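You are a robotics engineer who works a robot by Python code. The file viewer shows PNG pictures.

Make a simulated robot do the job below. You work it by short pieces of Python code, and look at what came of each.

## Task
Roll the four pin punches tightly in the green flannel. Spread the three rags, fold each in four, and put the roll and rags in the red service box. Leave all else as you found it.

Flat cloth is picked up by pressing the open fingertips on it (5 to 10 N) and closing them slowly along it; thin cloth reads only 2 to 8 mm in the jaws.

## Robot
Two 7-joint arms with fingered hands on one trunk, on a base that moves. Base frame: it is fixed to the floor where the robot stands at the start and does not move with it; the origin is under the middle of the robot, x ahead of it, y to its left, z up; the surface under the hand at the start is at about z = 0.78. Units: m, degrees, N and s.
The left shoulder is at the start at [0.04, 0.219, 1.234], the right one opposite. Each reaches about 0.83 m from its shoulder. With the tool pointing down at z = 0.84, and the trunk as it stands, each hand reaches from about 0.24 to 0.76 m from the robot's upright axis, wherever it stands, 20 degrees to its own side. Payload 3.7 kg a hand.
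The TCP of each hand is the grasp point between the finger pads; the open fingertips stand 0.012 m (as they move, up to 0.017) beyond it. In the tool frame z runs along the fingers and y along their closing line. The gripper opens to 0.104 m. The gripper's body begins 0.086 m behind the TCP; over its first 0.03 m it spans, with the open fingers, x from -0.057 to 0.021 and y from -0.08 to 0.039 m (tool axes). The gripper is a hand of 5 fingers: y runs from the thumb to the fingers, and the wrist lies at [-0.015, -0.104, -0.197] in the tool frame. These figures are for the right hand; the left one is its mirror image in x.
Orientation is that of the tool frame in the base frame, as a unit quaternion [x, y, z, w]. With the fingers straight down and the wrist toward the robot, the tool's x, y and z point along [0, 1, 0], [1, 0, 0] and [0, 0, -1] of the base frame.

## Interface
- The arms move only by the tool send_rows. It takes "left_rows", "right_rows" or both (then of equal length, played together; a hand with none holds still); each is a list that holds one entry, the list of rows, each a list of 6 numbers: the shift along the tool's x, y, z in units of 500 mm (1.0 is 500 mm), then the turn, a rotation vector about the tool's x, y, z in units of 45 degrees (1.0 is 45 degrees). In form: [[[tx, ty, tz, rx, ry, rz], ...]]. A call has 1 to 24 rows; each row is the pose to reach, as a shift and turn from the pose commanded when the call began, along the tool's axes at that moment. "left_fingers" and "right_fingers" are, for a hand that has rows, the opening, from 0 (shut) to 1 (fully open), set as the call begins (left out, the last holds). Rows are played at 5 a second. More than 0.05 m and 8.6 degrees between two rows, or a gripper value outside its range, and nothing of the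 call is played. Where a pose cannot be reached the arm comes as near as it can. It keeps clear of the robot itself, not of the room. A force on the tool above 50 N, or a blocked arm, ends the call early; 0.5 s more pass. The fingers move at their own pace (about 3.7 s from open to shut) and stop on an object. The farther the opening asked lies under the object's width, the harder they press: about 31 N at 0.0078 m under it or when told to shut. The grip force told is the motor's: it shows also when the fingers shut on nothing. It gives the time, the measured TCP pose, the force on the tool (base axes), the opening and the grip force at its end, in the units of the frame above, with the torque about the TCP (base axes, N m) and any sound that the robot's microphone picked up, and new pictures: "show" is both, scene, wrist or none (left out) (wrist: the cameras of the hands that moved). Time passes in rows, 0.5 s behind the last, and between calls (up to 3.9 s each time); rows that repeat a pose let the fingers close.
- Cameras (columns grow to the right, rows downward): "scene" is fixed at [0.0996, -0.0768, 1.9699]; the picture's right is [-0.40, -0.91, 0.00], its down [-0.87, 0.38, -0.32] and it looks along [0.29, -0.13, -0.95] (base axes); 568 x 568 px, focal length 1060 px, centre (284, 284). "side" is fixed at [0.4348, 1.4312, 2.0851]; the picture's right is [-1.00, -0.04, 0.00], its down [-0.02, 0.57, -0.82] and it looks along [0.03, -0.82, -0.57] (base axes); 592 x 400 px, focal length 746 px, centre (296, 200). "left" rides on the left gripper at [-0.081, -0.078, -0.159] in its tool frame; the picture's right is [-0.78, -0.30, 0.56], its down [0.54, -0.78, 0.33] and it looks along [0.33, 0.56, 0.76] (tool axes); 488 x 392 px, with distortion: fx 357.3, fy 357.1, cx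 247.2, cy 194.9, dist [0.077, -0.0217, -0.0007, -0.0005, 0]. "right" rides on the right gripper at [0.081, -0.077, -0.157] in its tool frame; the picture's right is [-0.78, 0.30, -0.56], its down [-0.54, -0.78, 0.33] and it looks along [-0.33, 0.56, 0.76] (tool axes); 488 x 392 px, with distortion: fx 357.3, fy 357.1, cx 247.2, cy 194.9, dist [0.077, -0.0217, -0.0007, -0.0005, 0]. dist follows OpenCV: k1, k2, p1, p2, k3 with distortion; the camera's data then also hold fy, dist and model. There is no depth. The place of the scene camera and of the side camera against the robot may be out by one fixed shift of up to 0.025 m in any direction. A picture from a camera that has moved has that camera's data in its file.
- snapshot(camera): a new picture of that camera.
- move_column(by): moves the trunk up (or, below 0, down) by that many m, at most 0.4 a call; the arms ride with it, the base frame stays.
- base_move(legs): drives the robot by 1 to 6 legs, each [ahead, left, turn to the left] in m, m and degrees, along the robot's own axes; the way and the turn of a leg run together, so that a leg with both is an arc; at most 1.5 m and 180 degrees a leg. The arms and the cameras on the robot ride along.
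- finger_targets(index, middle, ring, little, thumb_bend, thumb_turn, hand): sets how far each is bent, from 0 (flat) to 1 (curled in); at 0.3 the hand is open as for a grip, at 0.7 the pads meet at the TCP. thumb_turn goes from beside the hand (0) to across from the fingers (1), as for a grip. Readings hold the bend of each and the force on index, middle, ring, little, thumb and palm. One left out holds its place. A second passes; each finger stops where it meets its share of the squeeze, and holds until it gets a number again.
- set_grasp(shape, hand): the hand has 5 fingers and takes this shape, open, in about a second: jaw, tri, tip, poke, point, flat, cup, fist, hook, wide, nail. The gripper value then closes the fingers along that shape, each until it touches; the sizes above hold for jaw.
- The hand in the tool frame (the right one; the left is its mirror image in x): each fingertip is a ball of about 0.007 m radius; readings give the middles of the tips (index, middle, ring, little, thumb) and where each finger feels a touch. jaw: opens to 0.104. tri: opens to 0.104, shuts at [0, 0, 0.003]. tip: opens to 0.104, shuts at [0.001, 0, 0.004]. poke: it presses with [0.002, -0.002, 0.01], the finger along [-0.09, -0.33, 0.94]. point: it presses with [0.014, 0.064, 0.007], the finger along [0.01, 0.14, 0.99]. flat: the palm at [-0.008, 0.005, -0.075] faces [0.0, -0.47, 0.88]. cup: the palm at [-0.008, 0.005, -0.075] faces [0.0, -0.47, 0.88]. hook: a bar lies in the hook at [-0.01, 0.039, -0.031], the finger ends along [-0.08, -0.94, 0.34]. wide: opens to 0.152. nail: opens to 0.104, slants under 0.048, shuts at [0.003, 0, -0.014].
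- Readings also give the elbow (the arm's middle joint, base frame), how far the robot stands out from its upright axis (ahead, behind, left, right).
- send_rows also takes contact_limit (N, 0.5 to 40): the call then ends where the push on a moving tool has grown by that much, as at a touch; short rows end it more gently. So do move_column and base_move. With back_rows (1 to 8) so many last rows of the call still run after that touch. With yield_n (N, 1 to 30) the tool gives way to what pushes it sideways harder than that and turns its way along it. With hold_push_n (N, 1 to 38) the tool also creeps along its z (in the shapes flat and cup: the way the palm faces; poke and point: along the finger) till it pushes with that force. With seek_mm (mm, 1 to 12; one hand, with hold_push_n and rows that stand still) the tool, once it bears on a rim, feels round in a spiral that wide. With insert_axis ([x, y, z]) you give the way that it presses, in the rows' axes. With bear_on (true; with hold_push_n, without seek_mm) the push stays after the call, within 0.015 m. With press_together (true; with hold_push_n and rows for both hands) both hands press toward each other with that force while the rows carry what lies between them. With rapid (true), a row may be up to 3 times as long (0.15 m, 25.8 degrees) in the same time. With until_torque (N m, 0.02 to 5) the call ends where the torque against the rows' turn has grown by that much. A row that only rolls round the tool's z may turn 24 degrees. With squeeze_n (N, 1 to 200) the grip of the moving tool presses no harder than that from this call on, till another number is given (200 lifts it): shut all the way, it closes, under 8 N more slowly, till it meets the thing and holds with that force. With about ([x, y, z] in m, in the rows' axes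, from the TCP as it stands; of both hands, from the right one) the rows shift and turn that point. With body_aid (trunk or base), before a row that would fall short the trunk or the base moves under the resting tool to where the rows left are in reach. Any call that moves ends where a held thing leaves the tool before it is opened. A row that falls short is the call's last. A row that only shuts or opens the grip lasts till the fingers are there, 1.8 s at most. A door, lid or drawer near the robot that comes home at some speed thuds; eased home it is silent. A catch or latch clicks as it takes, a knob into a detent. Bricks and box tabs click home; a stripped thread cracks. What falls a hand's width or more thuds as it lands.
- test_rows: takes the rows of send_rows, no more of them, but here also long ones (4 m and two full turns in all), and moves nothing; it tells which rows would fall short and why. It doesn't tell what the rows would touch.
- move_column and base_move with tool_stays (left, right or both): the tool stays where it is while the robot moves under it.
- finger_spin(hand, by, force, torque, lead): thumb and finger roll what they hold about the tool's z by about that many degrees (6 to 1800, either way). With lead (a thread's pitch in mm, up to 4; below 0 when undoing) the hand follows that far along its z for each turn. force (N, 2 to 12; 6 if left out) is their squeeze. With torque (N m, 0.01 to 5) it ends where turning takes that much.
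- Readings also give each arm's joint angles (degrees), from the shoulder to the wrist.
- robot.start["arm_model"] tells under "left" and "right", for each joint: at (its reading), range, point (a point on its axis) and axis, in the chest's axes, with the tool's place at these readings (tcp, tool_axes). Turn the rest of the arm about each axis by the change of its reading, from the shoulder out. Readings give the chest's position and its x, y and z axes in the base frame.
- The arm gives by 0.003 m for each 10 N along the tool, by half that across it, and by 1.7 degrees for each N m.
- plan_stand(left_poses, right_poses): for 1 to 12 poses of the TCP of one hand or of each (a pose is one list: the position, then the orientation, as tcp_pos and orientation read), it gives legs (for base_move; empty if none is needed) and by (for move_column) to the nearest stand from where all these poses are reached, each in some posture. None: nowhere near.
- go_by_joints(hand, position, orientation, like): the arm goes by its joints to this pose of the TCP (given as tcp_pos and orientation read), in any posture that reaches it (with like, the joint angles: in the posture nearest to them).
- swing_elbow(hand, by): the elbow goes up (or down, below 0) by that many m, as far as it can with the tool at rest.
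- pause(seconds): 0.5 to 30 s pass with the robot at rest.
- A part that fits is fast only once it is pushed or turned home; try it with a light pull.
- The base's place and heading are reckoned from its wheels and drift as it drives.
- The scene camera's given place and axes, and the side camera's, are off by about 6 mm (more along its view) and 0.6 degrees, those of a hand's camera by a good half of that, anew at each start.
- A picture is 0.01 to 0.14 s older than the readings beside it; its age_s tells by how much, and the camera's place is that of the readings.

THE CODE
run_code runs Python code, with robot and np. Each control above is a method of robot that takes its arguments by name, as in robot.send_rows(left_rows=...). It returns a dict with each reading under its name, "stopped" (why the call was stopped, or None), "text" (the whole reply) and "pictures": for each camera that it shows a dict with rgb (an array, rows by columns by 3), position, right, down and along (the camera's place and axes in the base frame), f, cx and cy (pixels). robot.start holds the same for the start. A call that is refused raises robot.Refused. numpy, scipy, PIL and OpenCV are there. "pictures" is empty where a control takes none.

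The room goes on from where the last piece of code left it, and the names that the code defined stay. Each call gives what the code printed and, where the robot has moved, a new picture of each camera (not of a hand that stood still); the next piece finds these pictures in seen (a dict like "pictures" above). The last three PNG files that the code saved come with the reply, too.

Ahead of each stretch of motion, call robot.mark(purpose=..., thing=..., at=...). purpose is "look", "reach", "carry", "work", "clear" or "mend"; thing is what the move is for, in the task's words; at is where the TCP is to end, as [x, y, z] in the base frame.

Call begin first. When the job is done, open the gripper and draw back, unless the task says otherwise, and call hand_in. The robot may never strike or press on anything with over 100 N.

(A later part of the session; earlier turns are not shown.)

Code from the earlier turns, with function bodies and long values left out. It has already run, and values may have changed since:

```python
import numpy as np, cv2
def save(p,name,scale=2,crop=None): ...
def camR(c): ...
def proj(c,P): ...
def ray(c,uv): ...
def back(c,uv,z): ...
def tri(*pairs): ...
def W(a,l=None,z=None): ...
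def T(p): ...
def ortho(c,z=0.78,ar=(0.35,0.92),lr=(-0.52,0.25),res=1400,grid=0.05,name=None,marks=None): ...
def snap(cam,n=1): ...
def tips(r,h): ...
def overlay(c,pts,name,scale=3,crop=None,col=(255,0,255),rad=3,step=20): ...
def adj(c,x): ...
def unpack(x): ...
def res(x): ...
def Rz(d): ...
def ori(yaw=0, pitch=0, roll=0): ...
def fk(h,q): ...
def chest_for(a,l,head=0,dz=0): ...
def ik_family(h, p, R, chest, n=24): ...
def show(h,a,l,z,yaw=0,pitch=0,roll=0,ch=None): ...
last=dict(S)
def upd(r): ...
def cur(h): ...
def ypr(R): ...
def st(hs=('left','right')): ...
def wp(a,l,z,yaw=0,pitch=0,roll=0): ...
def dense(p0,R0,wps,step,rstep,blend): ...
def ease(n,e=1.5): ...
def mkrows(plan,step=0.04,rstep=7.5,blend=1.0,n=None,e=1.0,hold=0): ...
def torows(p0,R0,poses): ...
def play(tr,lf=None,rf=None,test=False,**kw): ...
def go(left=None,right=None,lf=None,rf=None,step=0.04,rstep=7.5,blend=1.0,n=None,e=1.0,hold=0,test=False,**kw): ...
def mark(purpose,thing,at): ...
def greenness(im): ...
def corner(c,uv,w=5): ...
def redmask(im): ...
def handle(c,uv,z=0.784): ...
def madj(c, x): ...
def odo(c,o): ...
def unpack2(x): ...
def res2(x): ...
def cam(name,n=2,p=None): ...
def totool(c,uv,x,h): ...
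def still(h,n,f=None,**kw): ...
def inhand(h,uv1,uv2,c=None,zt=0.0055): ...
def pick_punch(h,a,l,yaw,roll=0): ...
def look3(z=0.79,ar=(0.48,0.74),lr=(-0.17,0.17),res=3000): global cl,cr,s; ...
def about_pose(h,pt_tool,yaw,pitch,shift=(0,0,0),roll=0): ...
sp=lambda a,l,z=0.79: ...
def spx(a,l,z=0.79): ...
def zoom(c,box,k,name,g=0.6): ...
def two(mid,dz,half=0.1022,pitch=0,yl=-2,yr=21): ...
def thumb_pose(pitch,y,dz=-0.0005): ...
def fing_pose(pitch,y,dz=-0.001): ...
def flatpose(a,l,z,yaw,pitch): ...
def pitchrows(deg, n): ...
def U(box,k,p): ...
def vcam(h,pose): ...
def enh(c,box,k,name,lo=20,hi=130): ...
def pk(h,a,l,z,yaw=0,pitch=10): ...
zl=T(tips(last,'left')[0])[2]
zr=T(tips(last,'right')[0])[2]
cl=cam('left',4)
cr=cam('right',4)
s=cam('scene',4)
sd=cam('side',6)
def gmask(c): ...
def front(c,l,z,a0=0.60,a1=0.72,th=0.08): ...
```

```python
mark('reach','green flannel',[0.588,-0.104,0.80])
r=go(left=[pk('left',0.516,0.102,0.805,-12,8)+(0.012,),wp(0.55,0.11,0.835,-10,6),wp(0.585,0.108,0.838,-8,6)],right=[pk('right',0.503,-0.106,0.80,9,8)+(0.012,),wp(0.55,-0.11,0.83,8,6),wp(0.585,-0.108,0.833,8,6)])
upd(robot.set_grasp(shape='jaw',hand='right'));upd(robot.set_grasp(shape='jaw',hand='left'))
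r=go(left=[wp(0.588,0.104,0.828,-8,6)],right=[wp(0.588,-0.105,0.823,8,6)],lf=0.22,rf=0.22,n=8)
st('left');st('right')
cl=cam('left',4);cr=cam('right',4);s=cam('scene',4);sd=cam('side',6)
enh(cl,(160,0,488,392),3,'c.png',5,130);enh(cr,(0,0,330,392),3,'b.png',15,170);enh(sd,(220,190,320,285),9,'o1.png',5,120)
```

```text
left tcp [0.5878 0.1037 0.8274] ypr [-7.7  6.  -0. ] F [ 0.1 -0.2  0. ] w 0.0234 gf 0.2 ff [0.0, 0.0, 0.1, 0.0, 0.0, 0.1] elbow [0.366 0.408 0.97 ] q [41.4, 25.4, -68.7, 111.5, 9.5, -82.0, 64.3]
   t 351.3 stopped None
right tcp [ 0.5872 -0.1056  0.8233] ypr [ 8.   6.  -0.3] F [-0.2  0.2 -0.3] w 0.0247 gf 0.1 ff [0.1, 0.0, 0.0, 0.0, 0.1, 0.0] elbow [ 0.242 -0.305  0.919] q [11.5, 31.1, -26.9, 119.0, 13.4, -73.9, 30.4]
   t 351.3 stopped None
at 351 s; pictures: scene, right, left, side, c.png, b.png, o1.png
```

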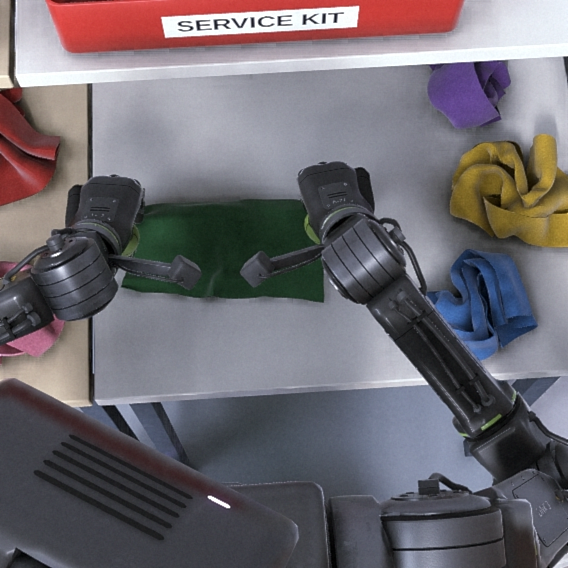

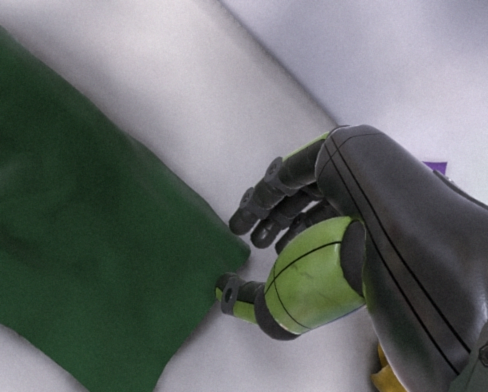

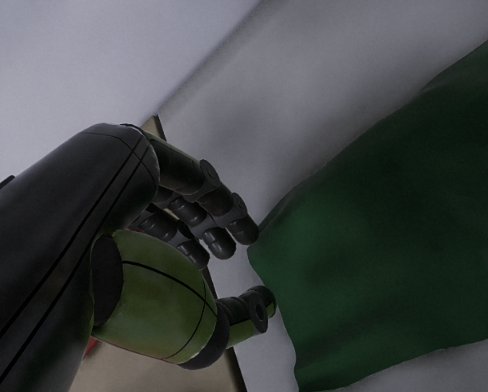

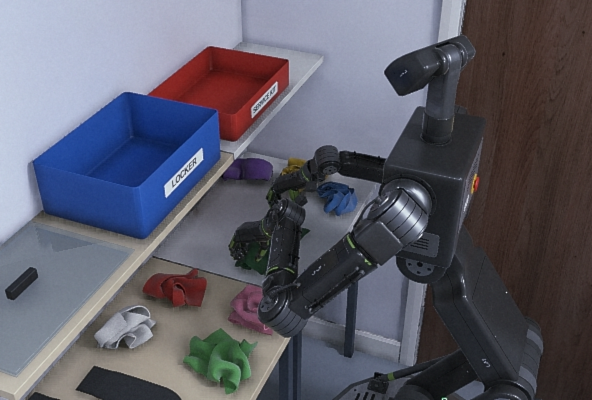

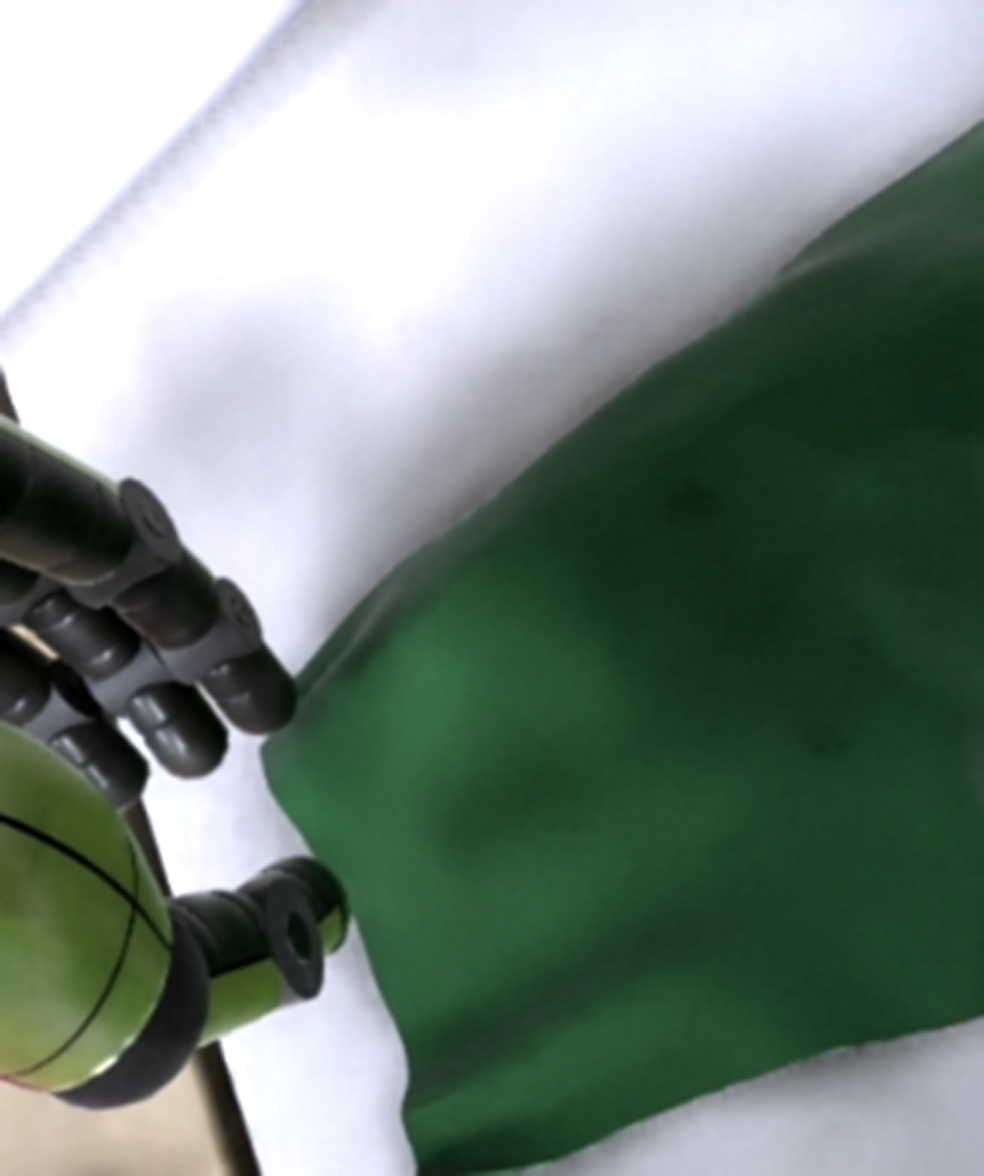

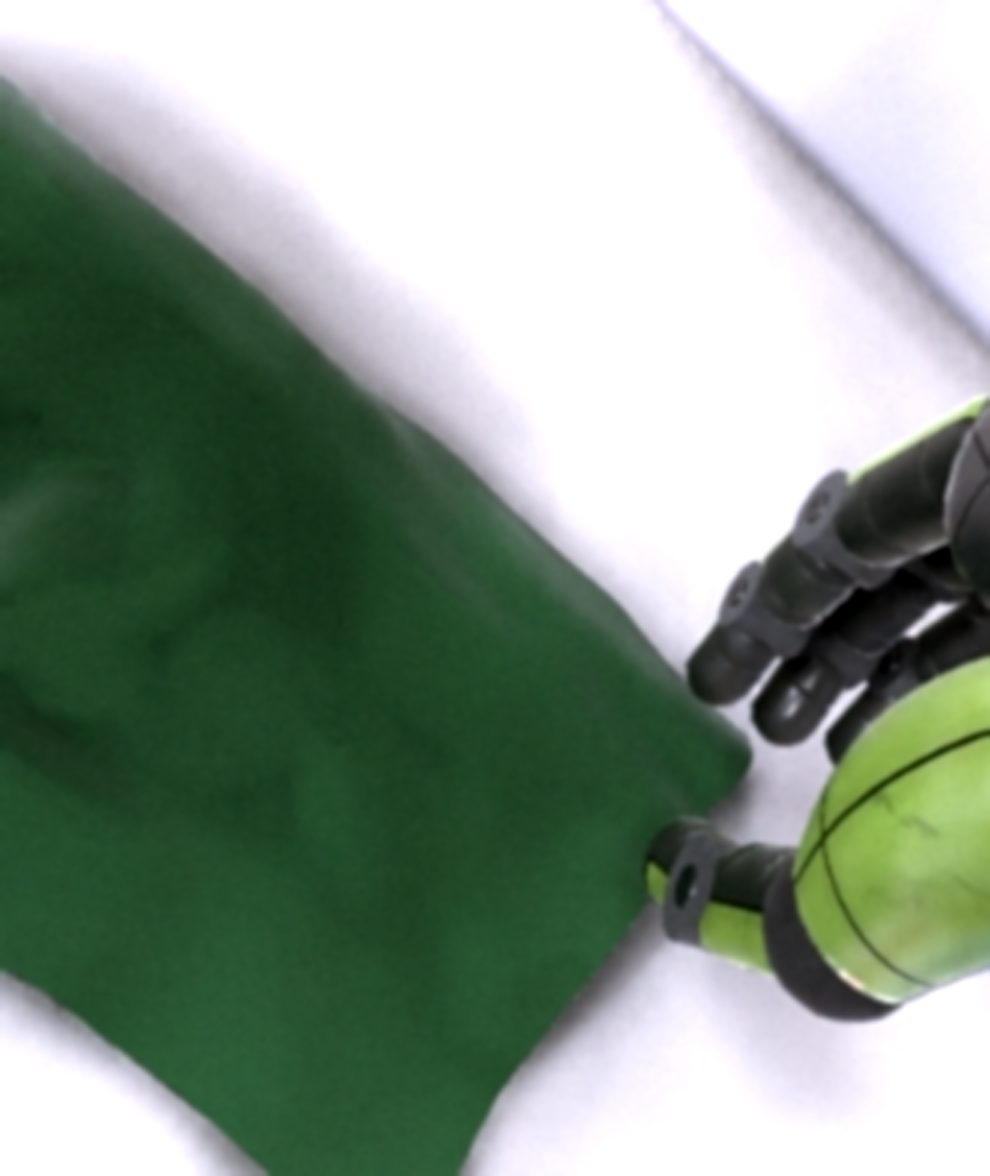

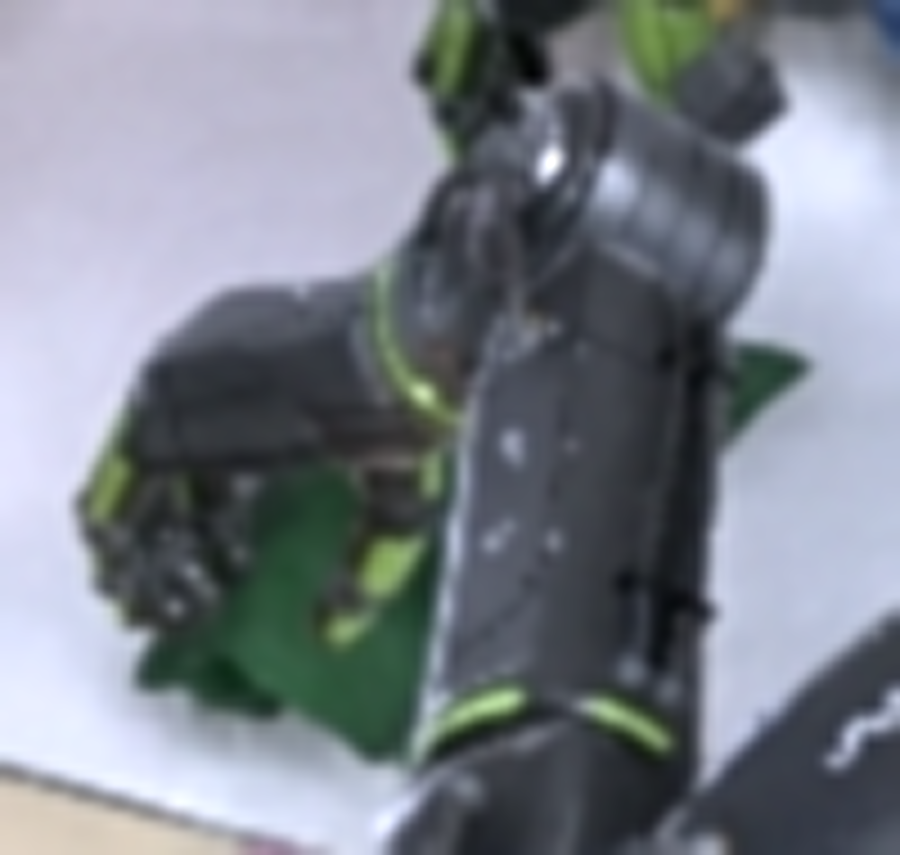

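```python
bl=(160,0);br=(0,0)
for z in (0.785,0.795,0.803):
    print(z,'L',[np.round(T(back(cl,U(bl,3,p),z))[:2],3).tolist() for p in ((262,750),(310,850),(370,960),(405,1060))],'R',[np.round(T(back(cr,U(br,3,p),z))[:2],3).tolist() for p in ((750,760),(700,815),(640,915),(560,1010))])
for h in ('left','right'): print(np.round(T(tips(last,h).T).T,4))
```

```text
0.785 L [[0.625, 0.118], [0.597, 0.117], [0.571, 0.115], [0.552, 0.117]] R [[0.62, -0.13], [0.6, -0.124], [0.573, -0.12], [0.549, -0.114]]
0.795 L [[0.618, 0.114], [0.591, 0.113], [0.566, 0.111], [0.548, 0.112]] R [[0.612, -0.125], [0.593, -0.119], [0.568, -0.116], [0.545, -0.11]]
0.803 L [[0.612, 0.11], [0.587, 0.109], [0.562, 0.107], [0.546, 0.109]] R [[0.606, -0.121], [0.588, -0.116], [0.564, -0.113], [0.542, -0.107]]
[[0.6057 0.0952 0.8246]
 [0.6085 0.112  0.8246]
 [0.6091 0.1275 0.8293]
 [0.613  0.1434 0.8415]
 [0.5696 0.1063 0.8223]]
[[ 0.6047 -0.0974  0.8208]
 [ 0.6081 -0.1147  0.8214]
 [ 0.6105 -0.13    0.8244]
 [ 0.6126 -0.1455  0.8376]
 [ 0.5693 -0.1082  0.8185]]
at 351 s; pictures: none, as the robot has not moved
```

```python
mark('reach','green flannel',[0.587,-0.103,0.792])
r=go(left=[wp(0.587,0.1015,0.7995,-8,6)+(0.007,)],right=[wp(0.586,-0.103,0.7945,8,6)+(0.007,)])
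r=still(['left','right'],3,None,hold_push_n=6);st('left');st('right')
print(last['left_touch'],last['right_touch'],last['left_torque'],last['right_torque'])
cl=cam('left',4);cr=cam('right',4)
enh(cl,(160,60,488,392),3,'c.png',5,130);enh(cr,(0,60,330,392),3,'b.png',15,170)
```

```text
left tcp [0.5868 0.1015 0.7956] ypr [-8.1  6.1 -0.1] F [-0.6 -0.3  5. ] w 0.0234 gf 0.1 ff [0.1, 0.0, 0.0, 0.0, 0.0, 0.1] elbow [0.356 0.406 0.96 ] q [38.8, 24.9, -70.1, 107.3, 6.4, -76.9, 64.8]
   t 354.0 stopped None
right tcp [ 0.5873 -0.1021  0.7925] ypr [8.  6.2 0.3] F [-1.2  0.1  7.9] w 0.0226 gf 0.0 ff [0.0, 0.1, 0.1, 0.0, 0.1, 0.0] elbow [ 0.231 -0.299  0.913] q [9.1, 30.0, -27.9, 114.8, 11.2, -68.0, 30.5]
   t 354.0 stopped None
[None, [0.0121, 0.1061, -0.0127], None, None, None] [[0.0042, 0.0036, 0.0112], None, None, None, None] [0.04, 0.02, 0.01] [0.03, 0.16, 0.0]
at 354 s; pictures: scene, right, left, side, c.png, b.png
```

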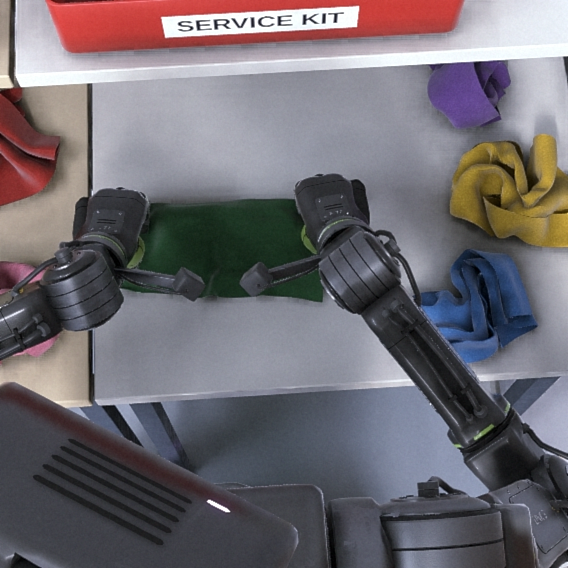

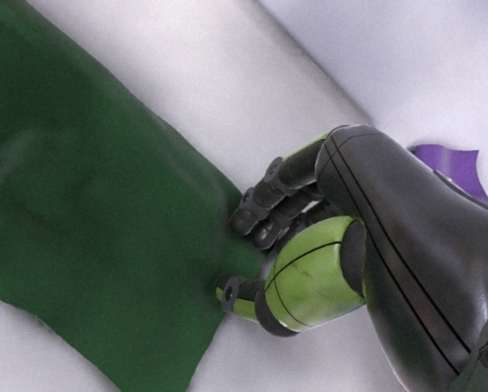

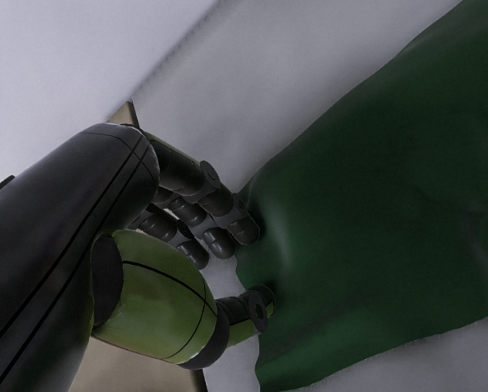

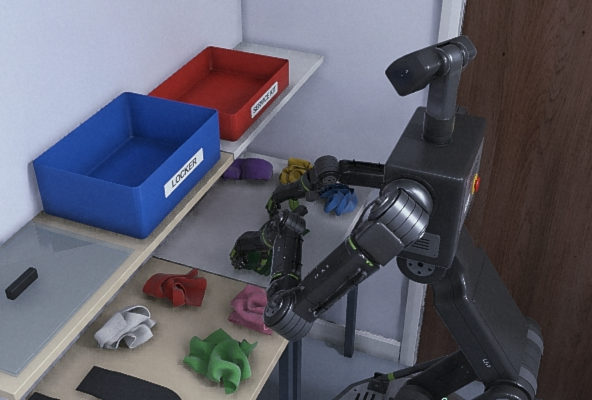

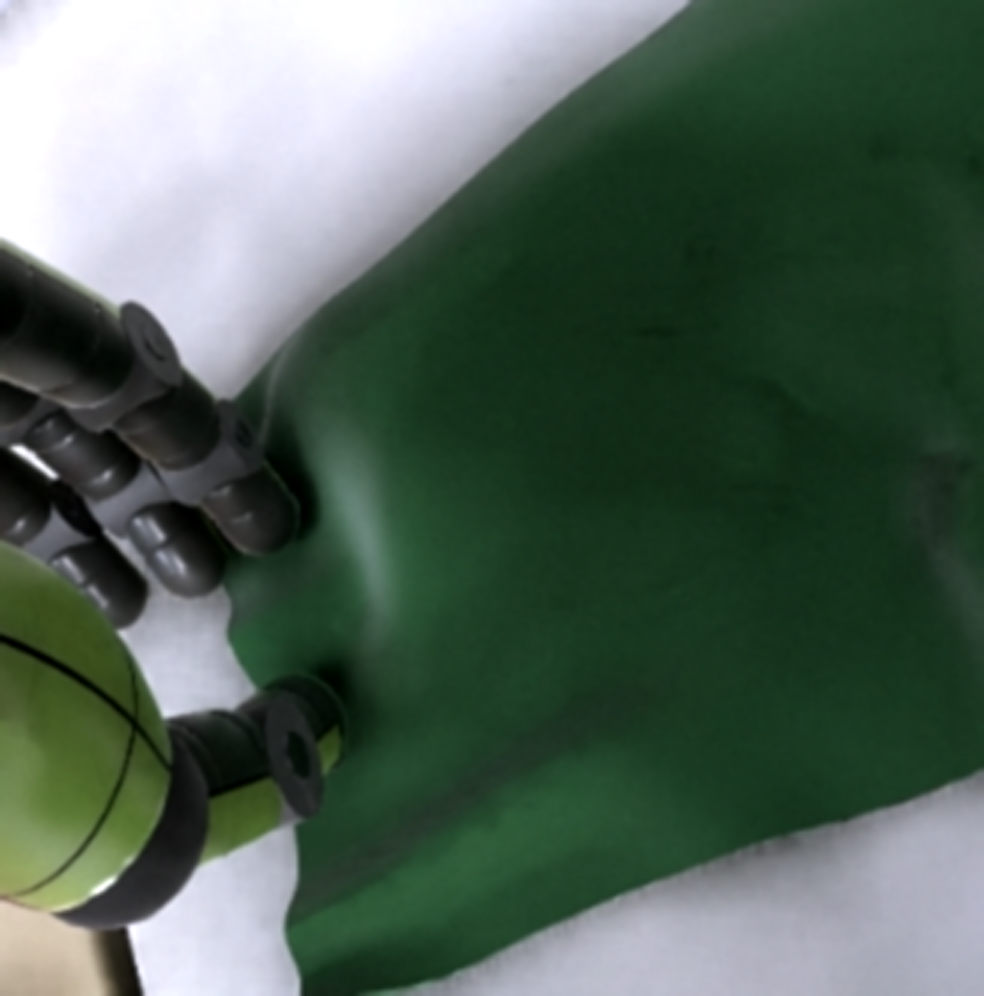

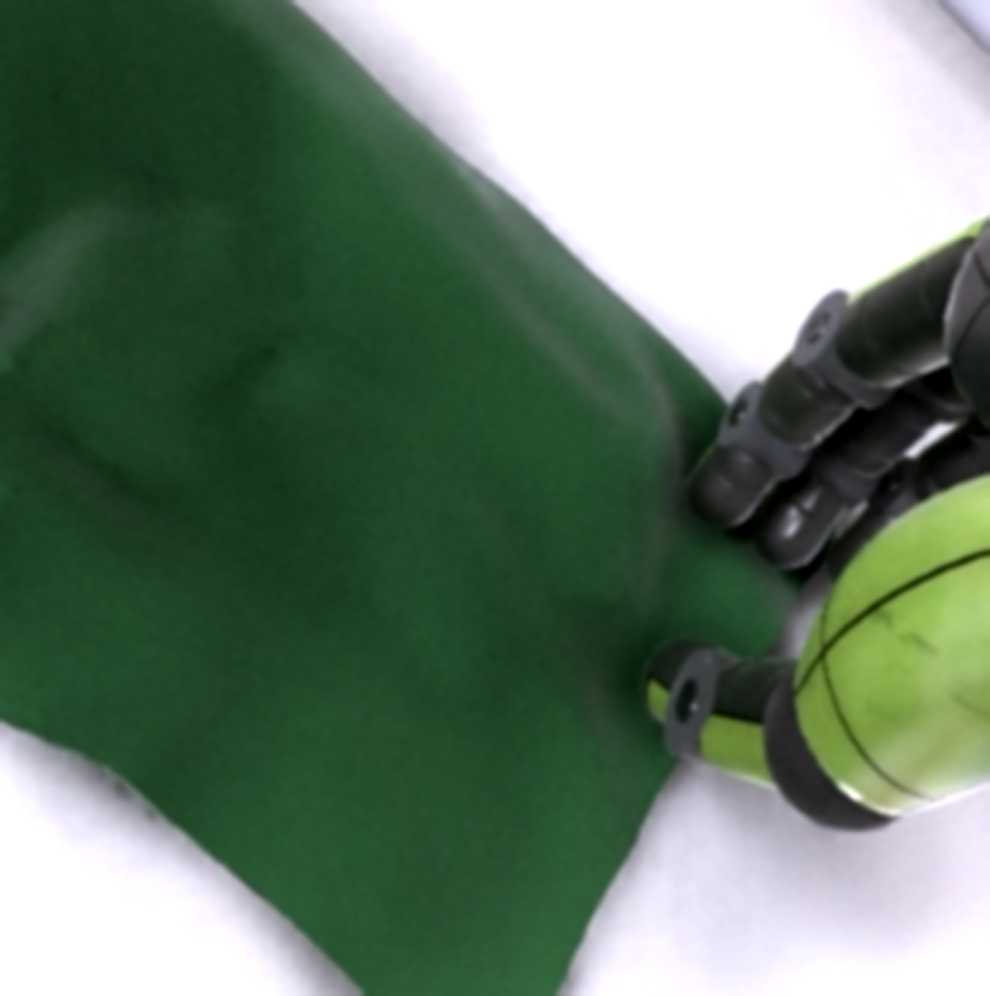

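```python
mark('work','green flannel',[0.598,-0.101,0.792])
rows=[[0,0.011*min(1,(i+1)/5)/0.5,0,0,0,0] for i in range(7)]
r=upd(robot.send_rows(left_rows=[rows],right_rows=[rows],left_fingers=0.0,right_fingers=0.0,hold_push_n=6,squeeze_n=22));st('left');st('right')
for h in ('left','right'): print(np.round(last[h+'_fingertips'],4)[[0,1,4]].tolist())
cl=cam('left',4);cr=cam('right',4)
enh(cl,(160,60,488,392),3,'c.png',5,130);enh(cr,(0,60,330,392),3,'b.png',15,170)
```

```text
left tcp [0.5981 0.0993 0.7962] ypr [-8.2  6.3 -0.3] F [-0.5 -0.7  4.9] w 0.0 gf 22.0 ff [0.0, 0.0, 0.0, 0.0, 0.1, 0.0] elbow [0.361 0.402 0.962] q [39.6, 24.1, -69.5, 105.2, 7.2, -75.9, 64.0]
   t 356.0 stopped None
right tcp [ 0.5988 -0.1002  0.7927] ypr [8.1 6.3 0.4] F [-0.5  1.1  5. ] w 0.0 gf 22.1 ff [0.1, 0.0, 0.1, 0.1, 0.0, 0.1] elbow [ 0.241 -0.296  0.913] q [10.9, 29.1, -28.2, 112.7, 11.7, -67.7, 29.8]
   t 356.0 stopped None
[[-0.0053, 0.0053, 0.0042], [0.0112, 0.0002, 0.0031], [0.0014, -0.006, 0.0032]]
[[0.0057, 0.0035, 0.004], [-0.0122, -0.0001, 0.0044], [-0.0001, -0.0083, 0.0034]]
at 357 s; pictures: scene, right, left, side, c.png, b.png
```

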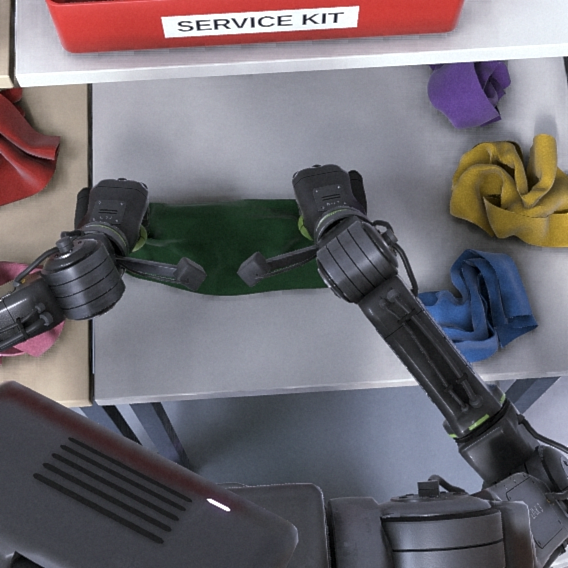

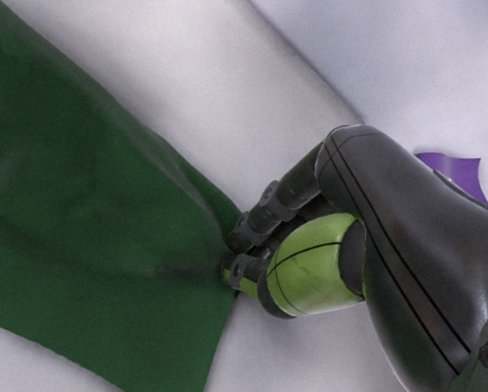

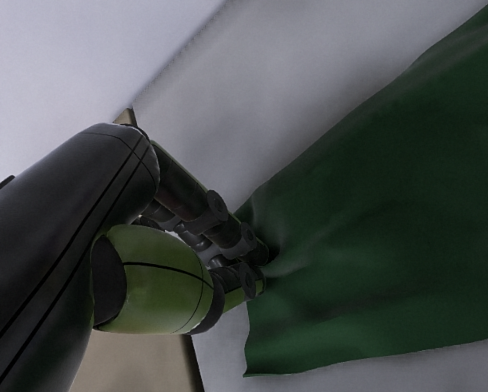

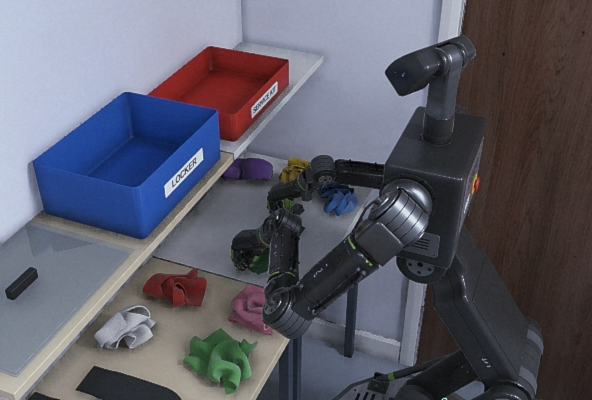

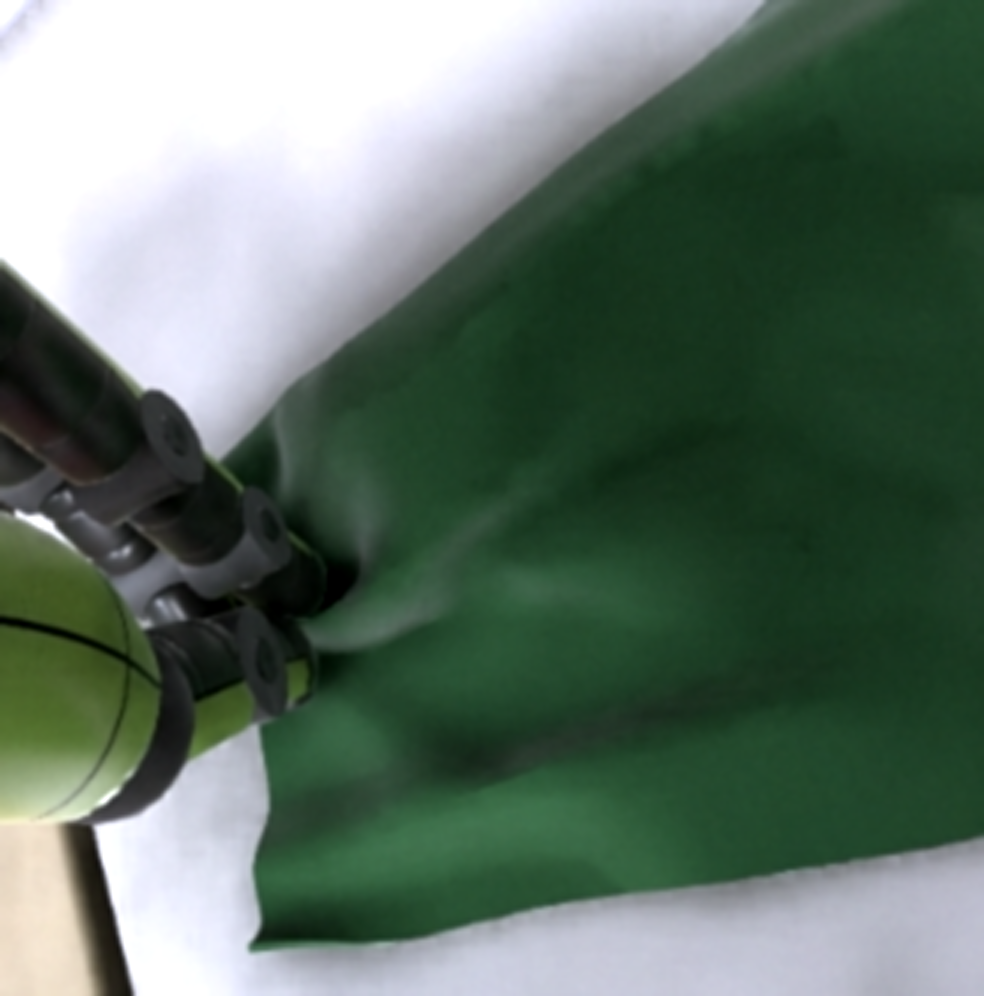

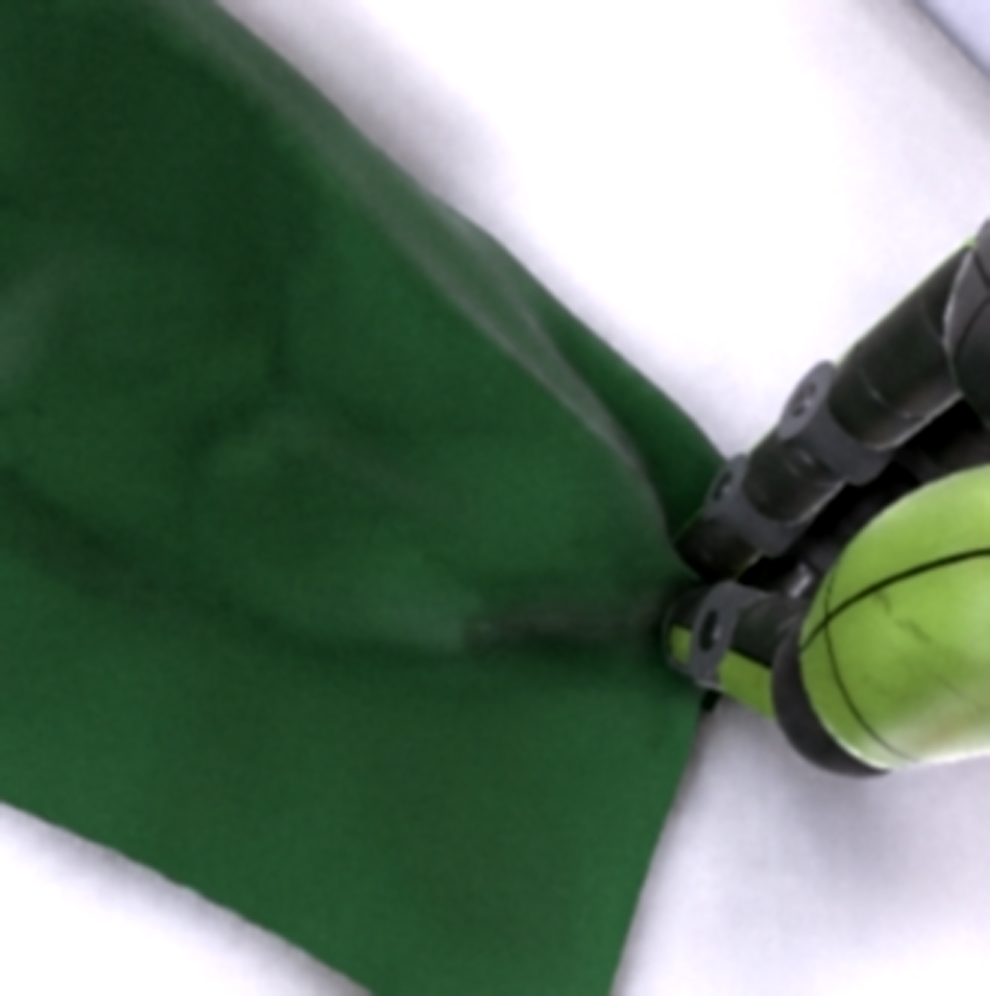

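```python
mark('work','roll of punches in the green flannel',[0.606,-0.099,0.818])
r=go(left=[wp(0.606,0.098,0.822,-8,0)+(0.005,)],right=[wp(0.606,-0.099,0.818,8,0)+(0.005,)],e=0);st('left');st('right')
cl=cam('left',4);cr=cam('right',4);sd=cam('side',6)
enh(cl,(160,60,488,392),3,'c.png',5,130);enh(cr,(0,60,330,392),3,'b.png',15,170);enh(sd,(220,190,320,285),9,'o1.png',5,120)
```

```text
left tcp [0.6062 0.0987 0.8189] ypr [-7.7 -0.4  0.5] F [-0.3 -0.3  0. ] w 0.0 gf 22.0 ff [0.0, 0.0, 0.1, 0.0, 0.0, 0.0] elbow [0.381 0.39  0.976] q [44.2, 21.6, -66.4, 103.3, 17.3, -82.4, 59.4]
   t 358.4 stopped None
right tcp [ 0.6054 -0.0994  0.8145] ypr [ 8.  -0.6 -0.2] F [-0.   0.3 -0.4] w 0.0 gf 21.9 ff [0.1, 0.0, 0.1, 0.0, 0.0, 0.0] elbow [ 0.277 -0.288  0.921] q [18.4, 27.6, -28.6, 111.5, 17.6, -79.6, 27.9]
   t 358.4 stopped None
at 358 s; pictures: scene, right, left, side, c.png, b.png, o1.png
```

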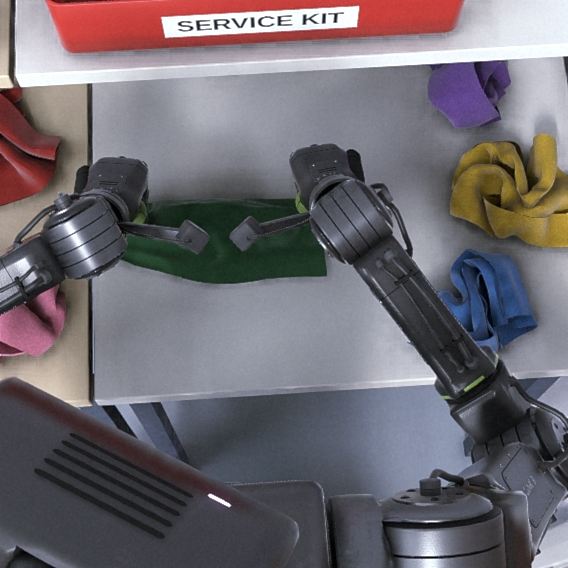

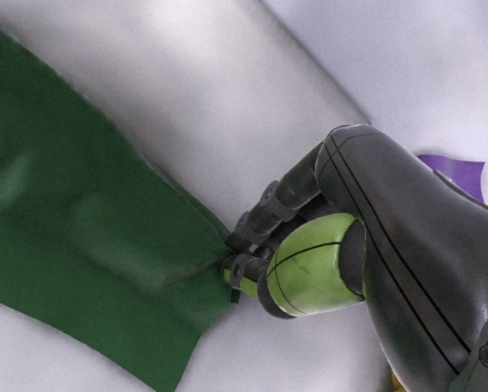

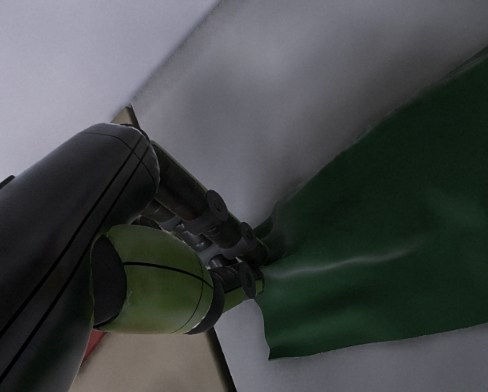

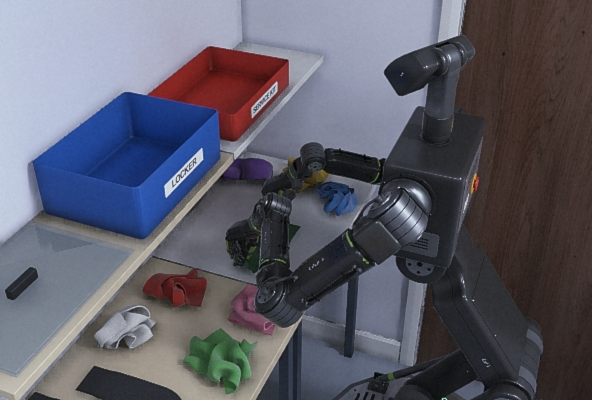

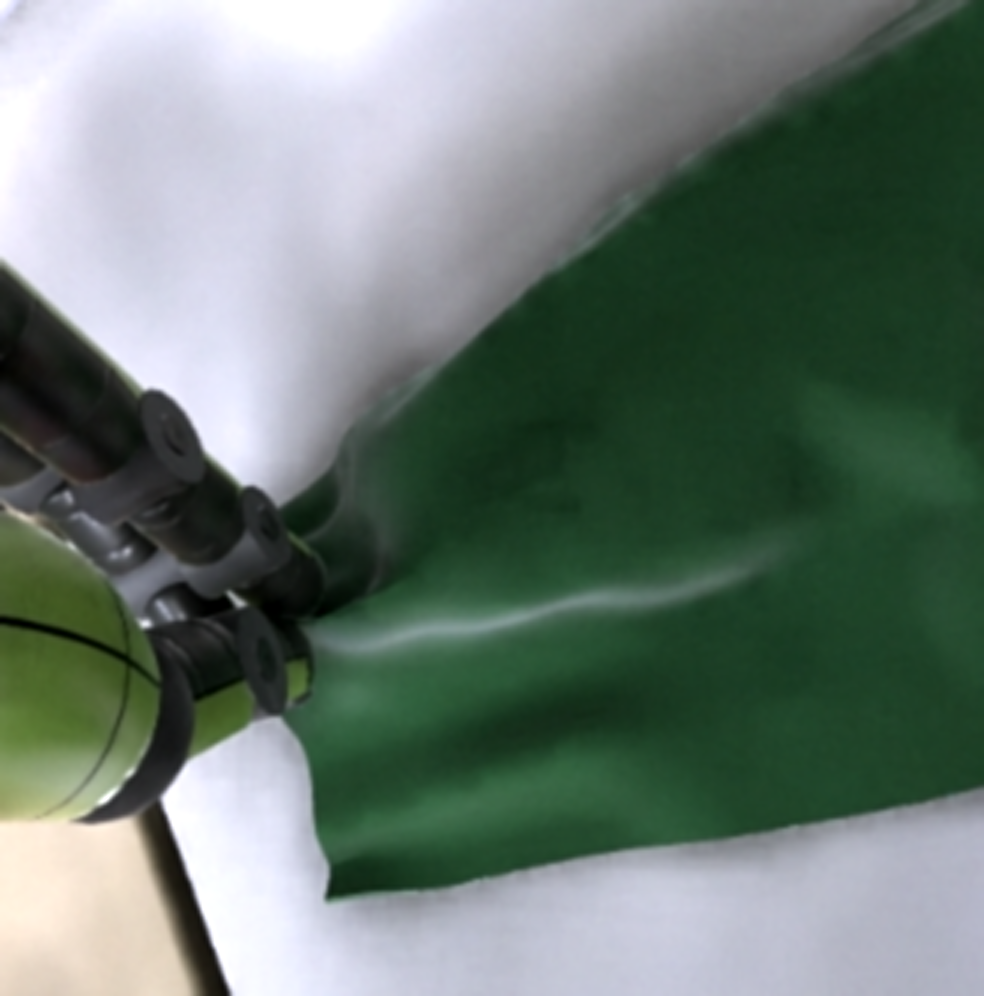

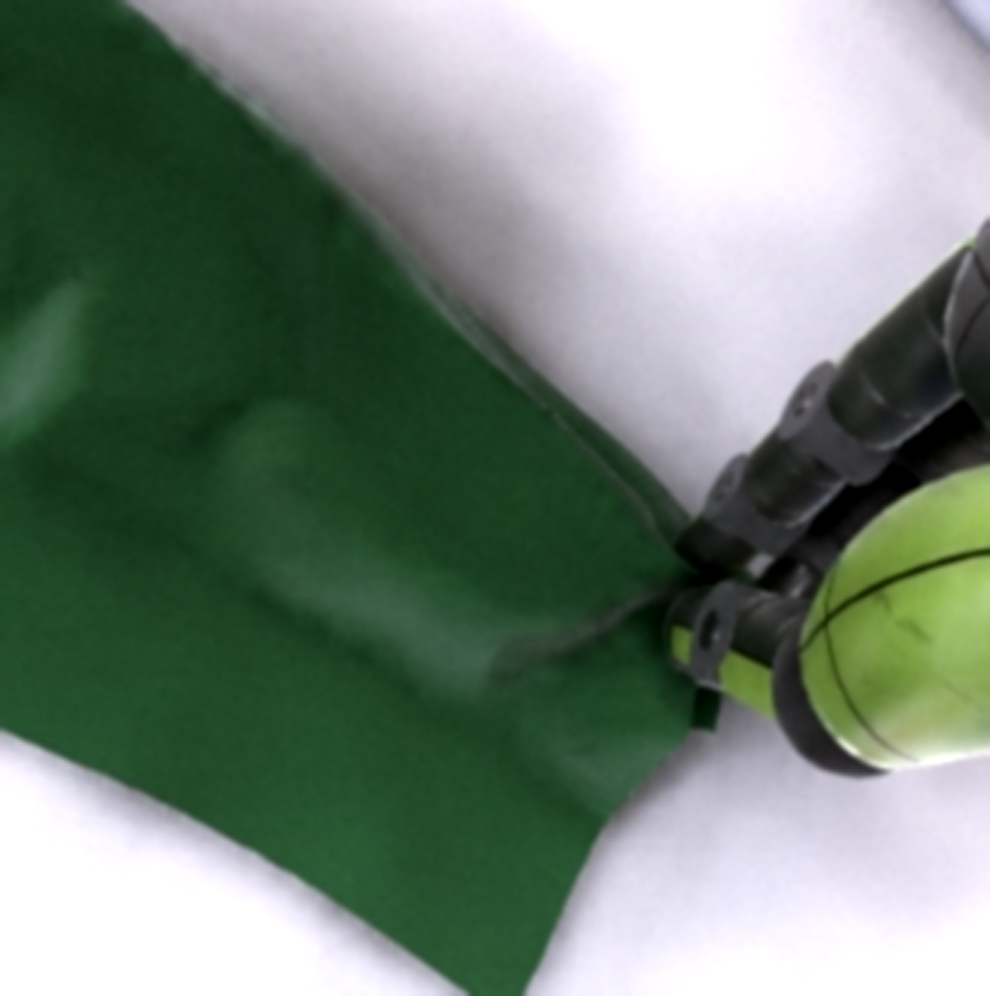

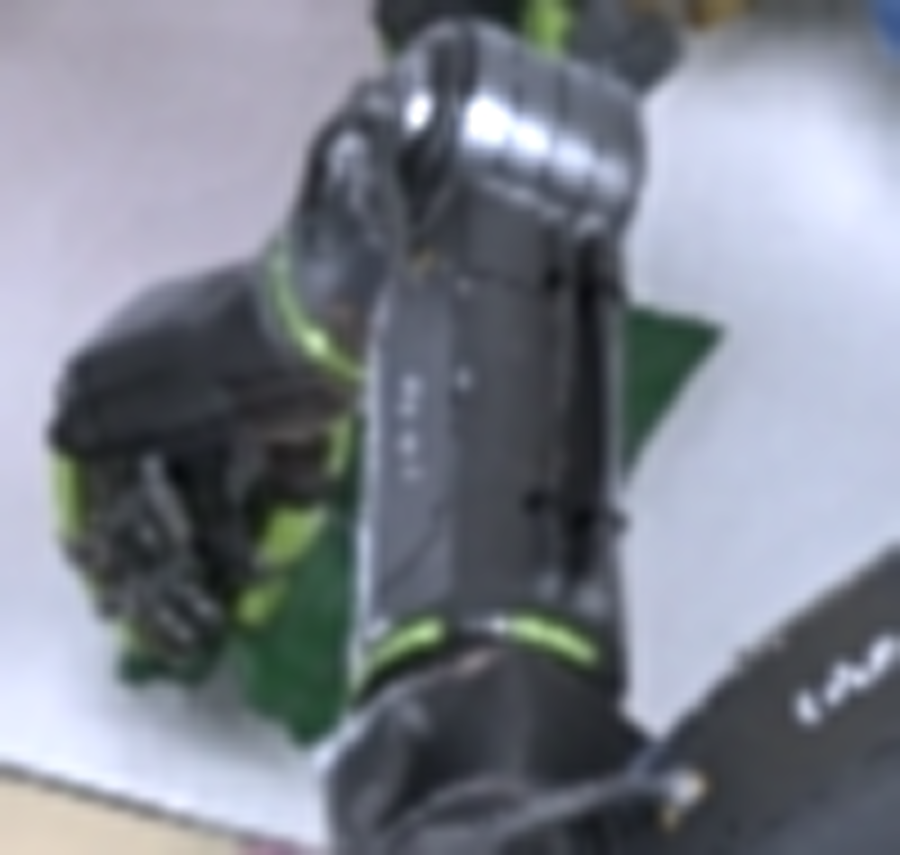

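```python
r=go(left=[wp(0.614,0.098,0.840,-8,-4)+(0.005,)],right=[wp(0.614,-0.099,0.836,8,-4)+(0.005,)],e=0);st('left');st('right')
cl=cam('left',4);cr=cam('right',4);sd=cam('side',6)
enh(cl,(160,60,488,392),3,'c.png',5,130);enh(cr,(0,60,330,392),3,'b.png',15,170);enh(sd,(220,190,320,285),9,'o1.png',5,120)
```

```text
left tcp [0.6144 0.0976 0.84  ] ypr [-8.1 -4.2 -0.1] F [-0.1 -0.9 -1.1] w 0.0 gf 22.3 ff [0.1, 0.0, 0.0, 0.1, 0.0, 0.0] elbow [0.396 0.383 0.988] q [47.5, 20.3, -63.6, 101.3, 24.4, -85.5, 56.0]
   t 359.7 stopped None
right tcp [ 0.614  -0.0991  0.8357] ypr [ 7.9 -3.5 -0.1] F [ 0.   0.8 -0.8] w 0.0 gf 21.8 ff [0.0, 0.0, 0.1, 0.0, 0.1, 0.1] elbow [ 0.301 -0.282  0.929] q [23.5, 26.6, -28.1, 110.0, 21.2, -85.7, 26.8]
   t 359.7 stopped None
at 360 s; pictures: scene, right, left, side, c.png, b.png, o1.png
```

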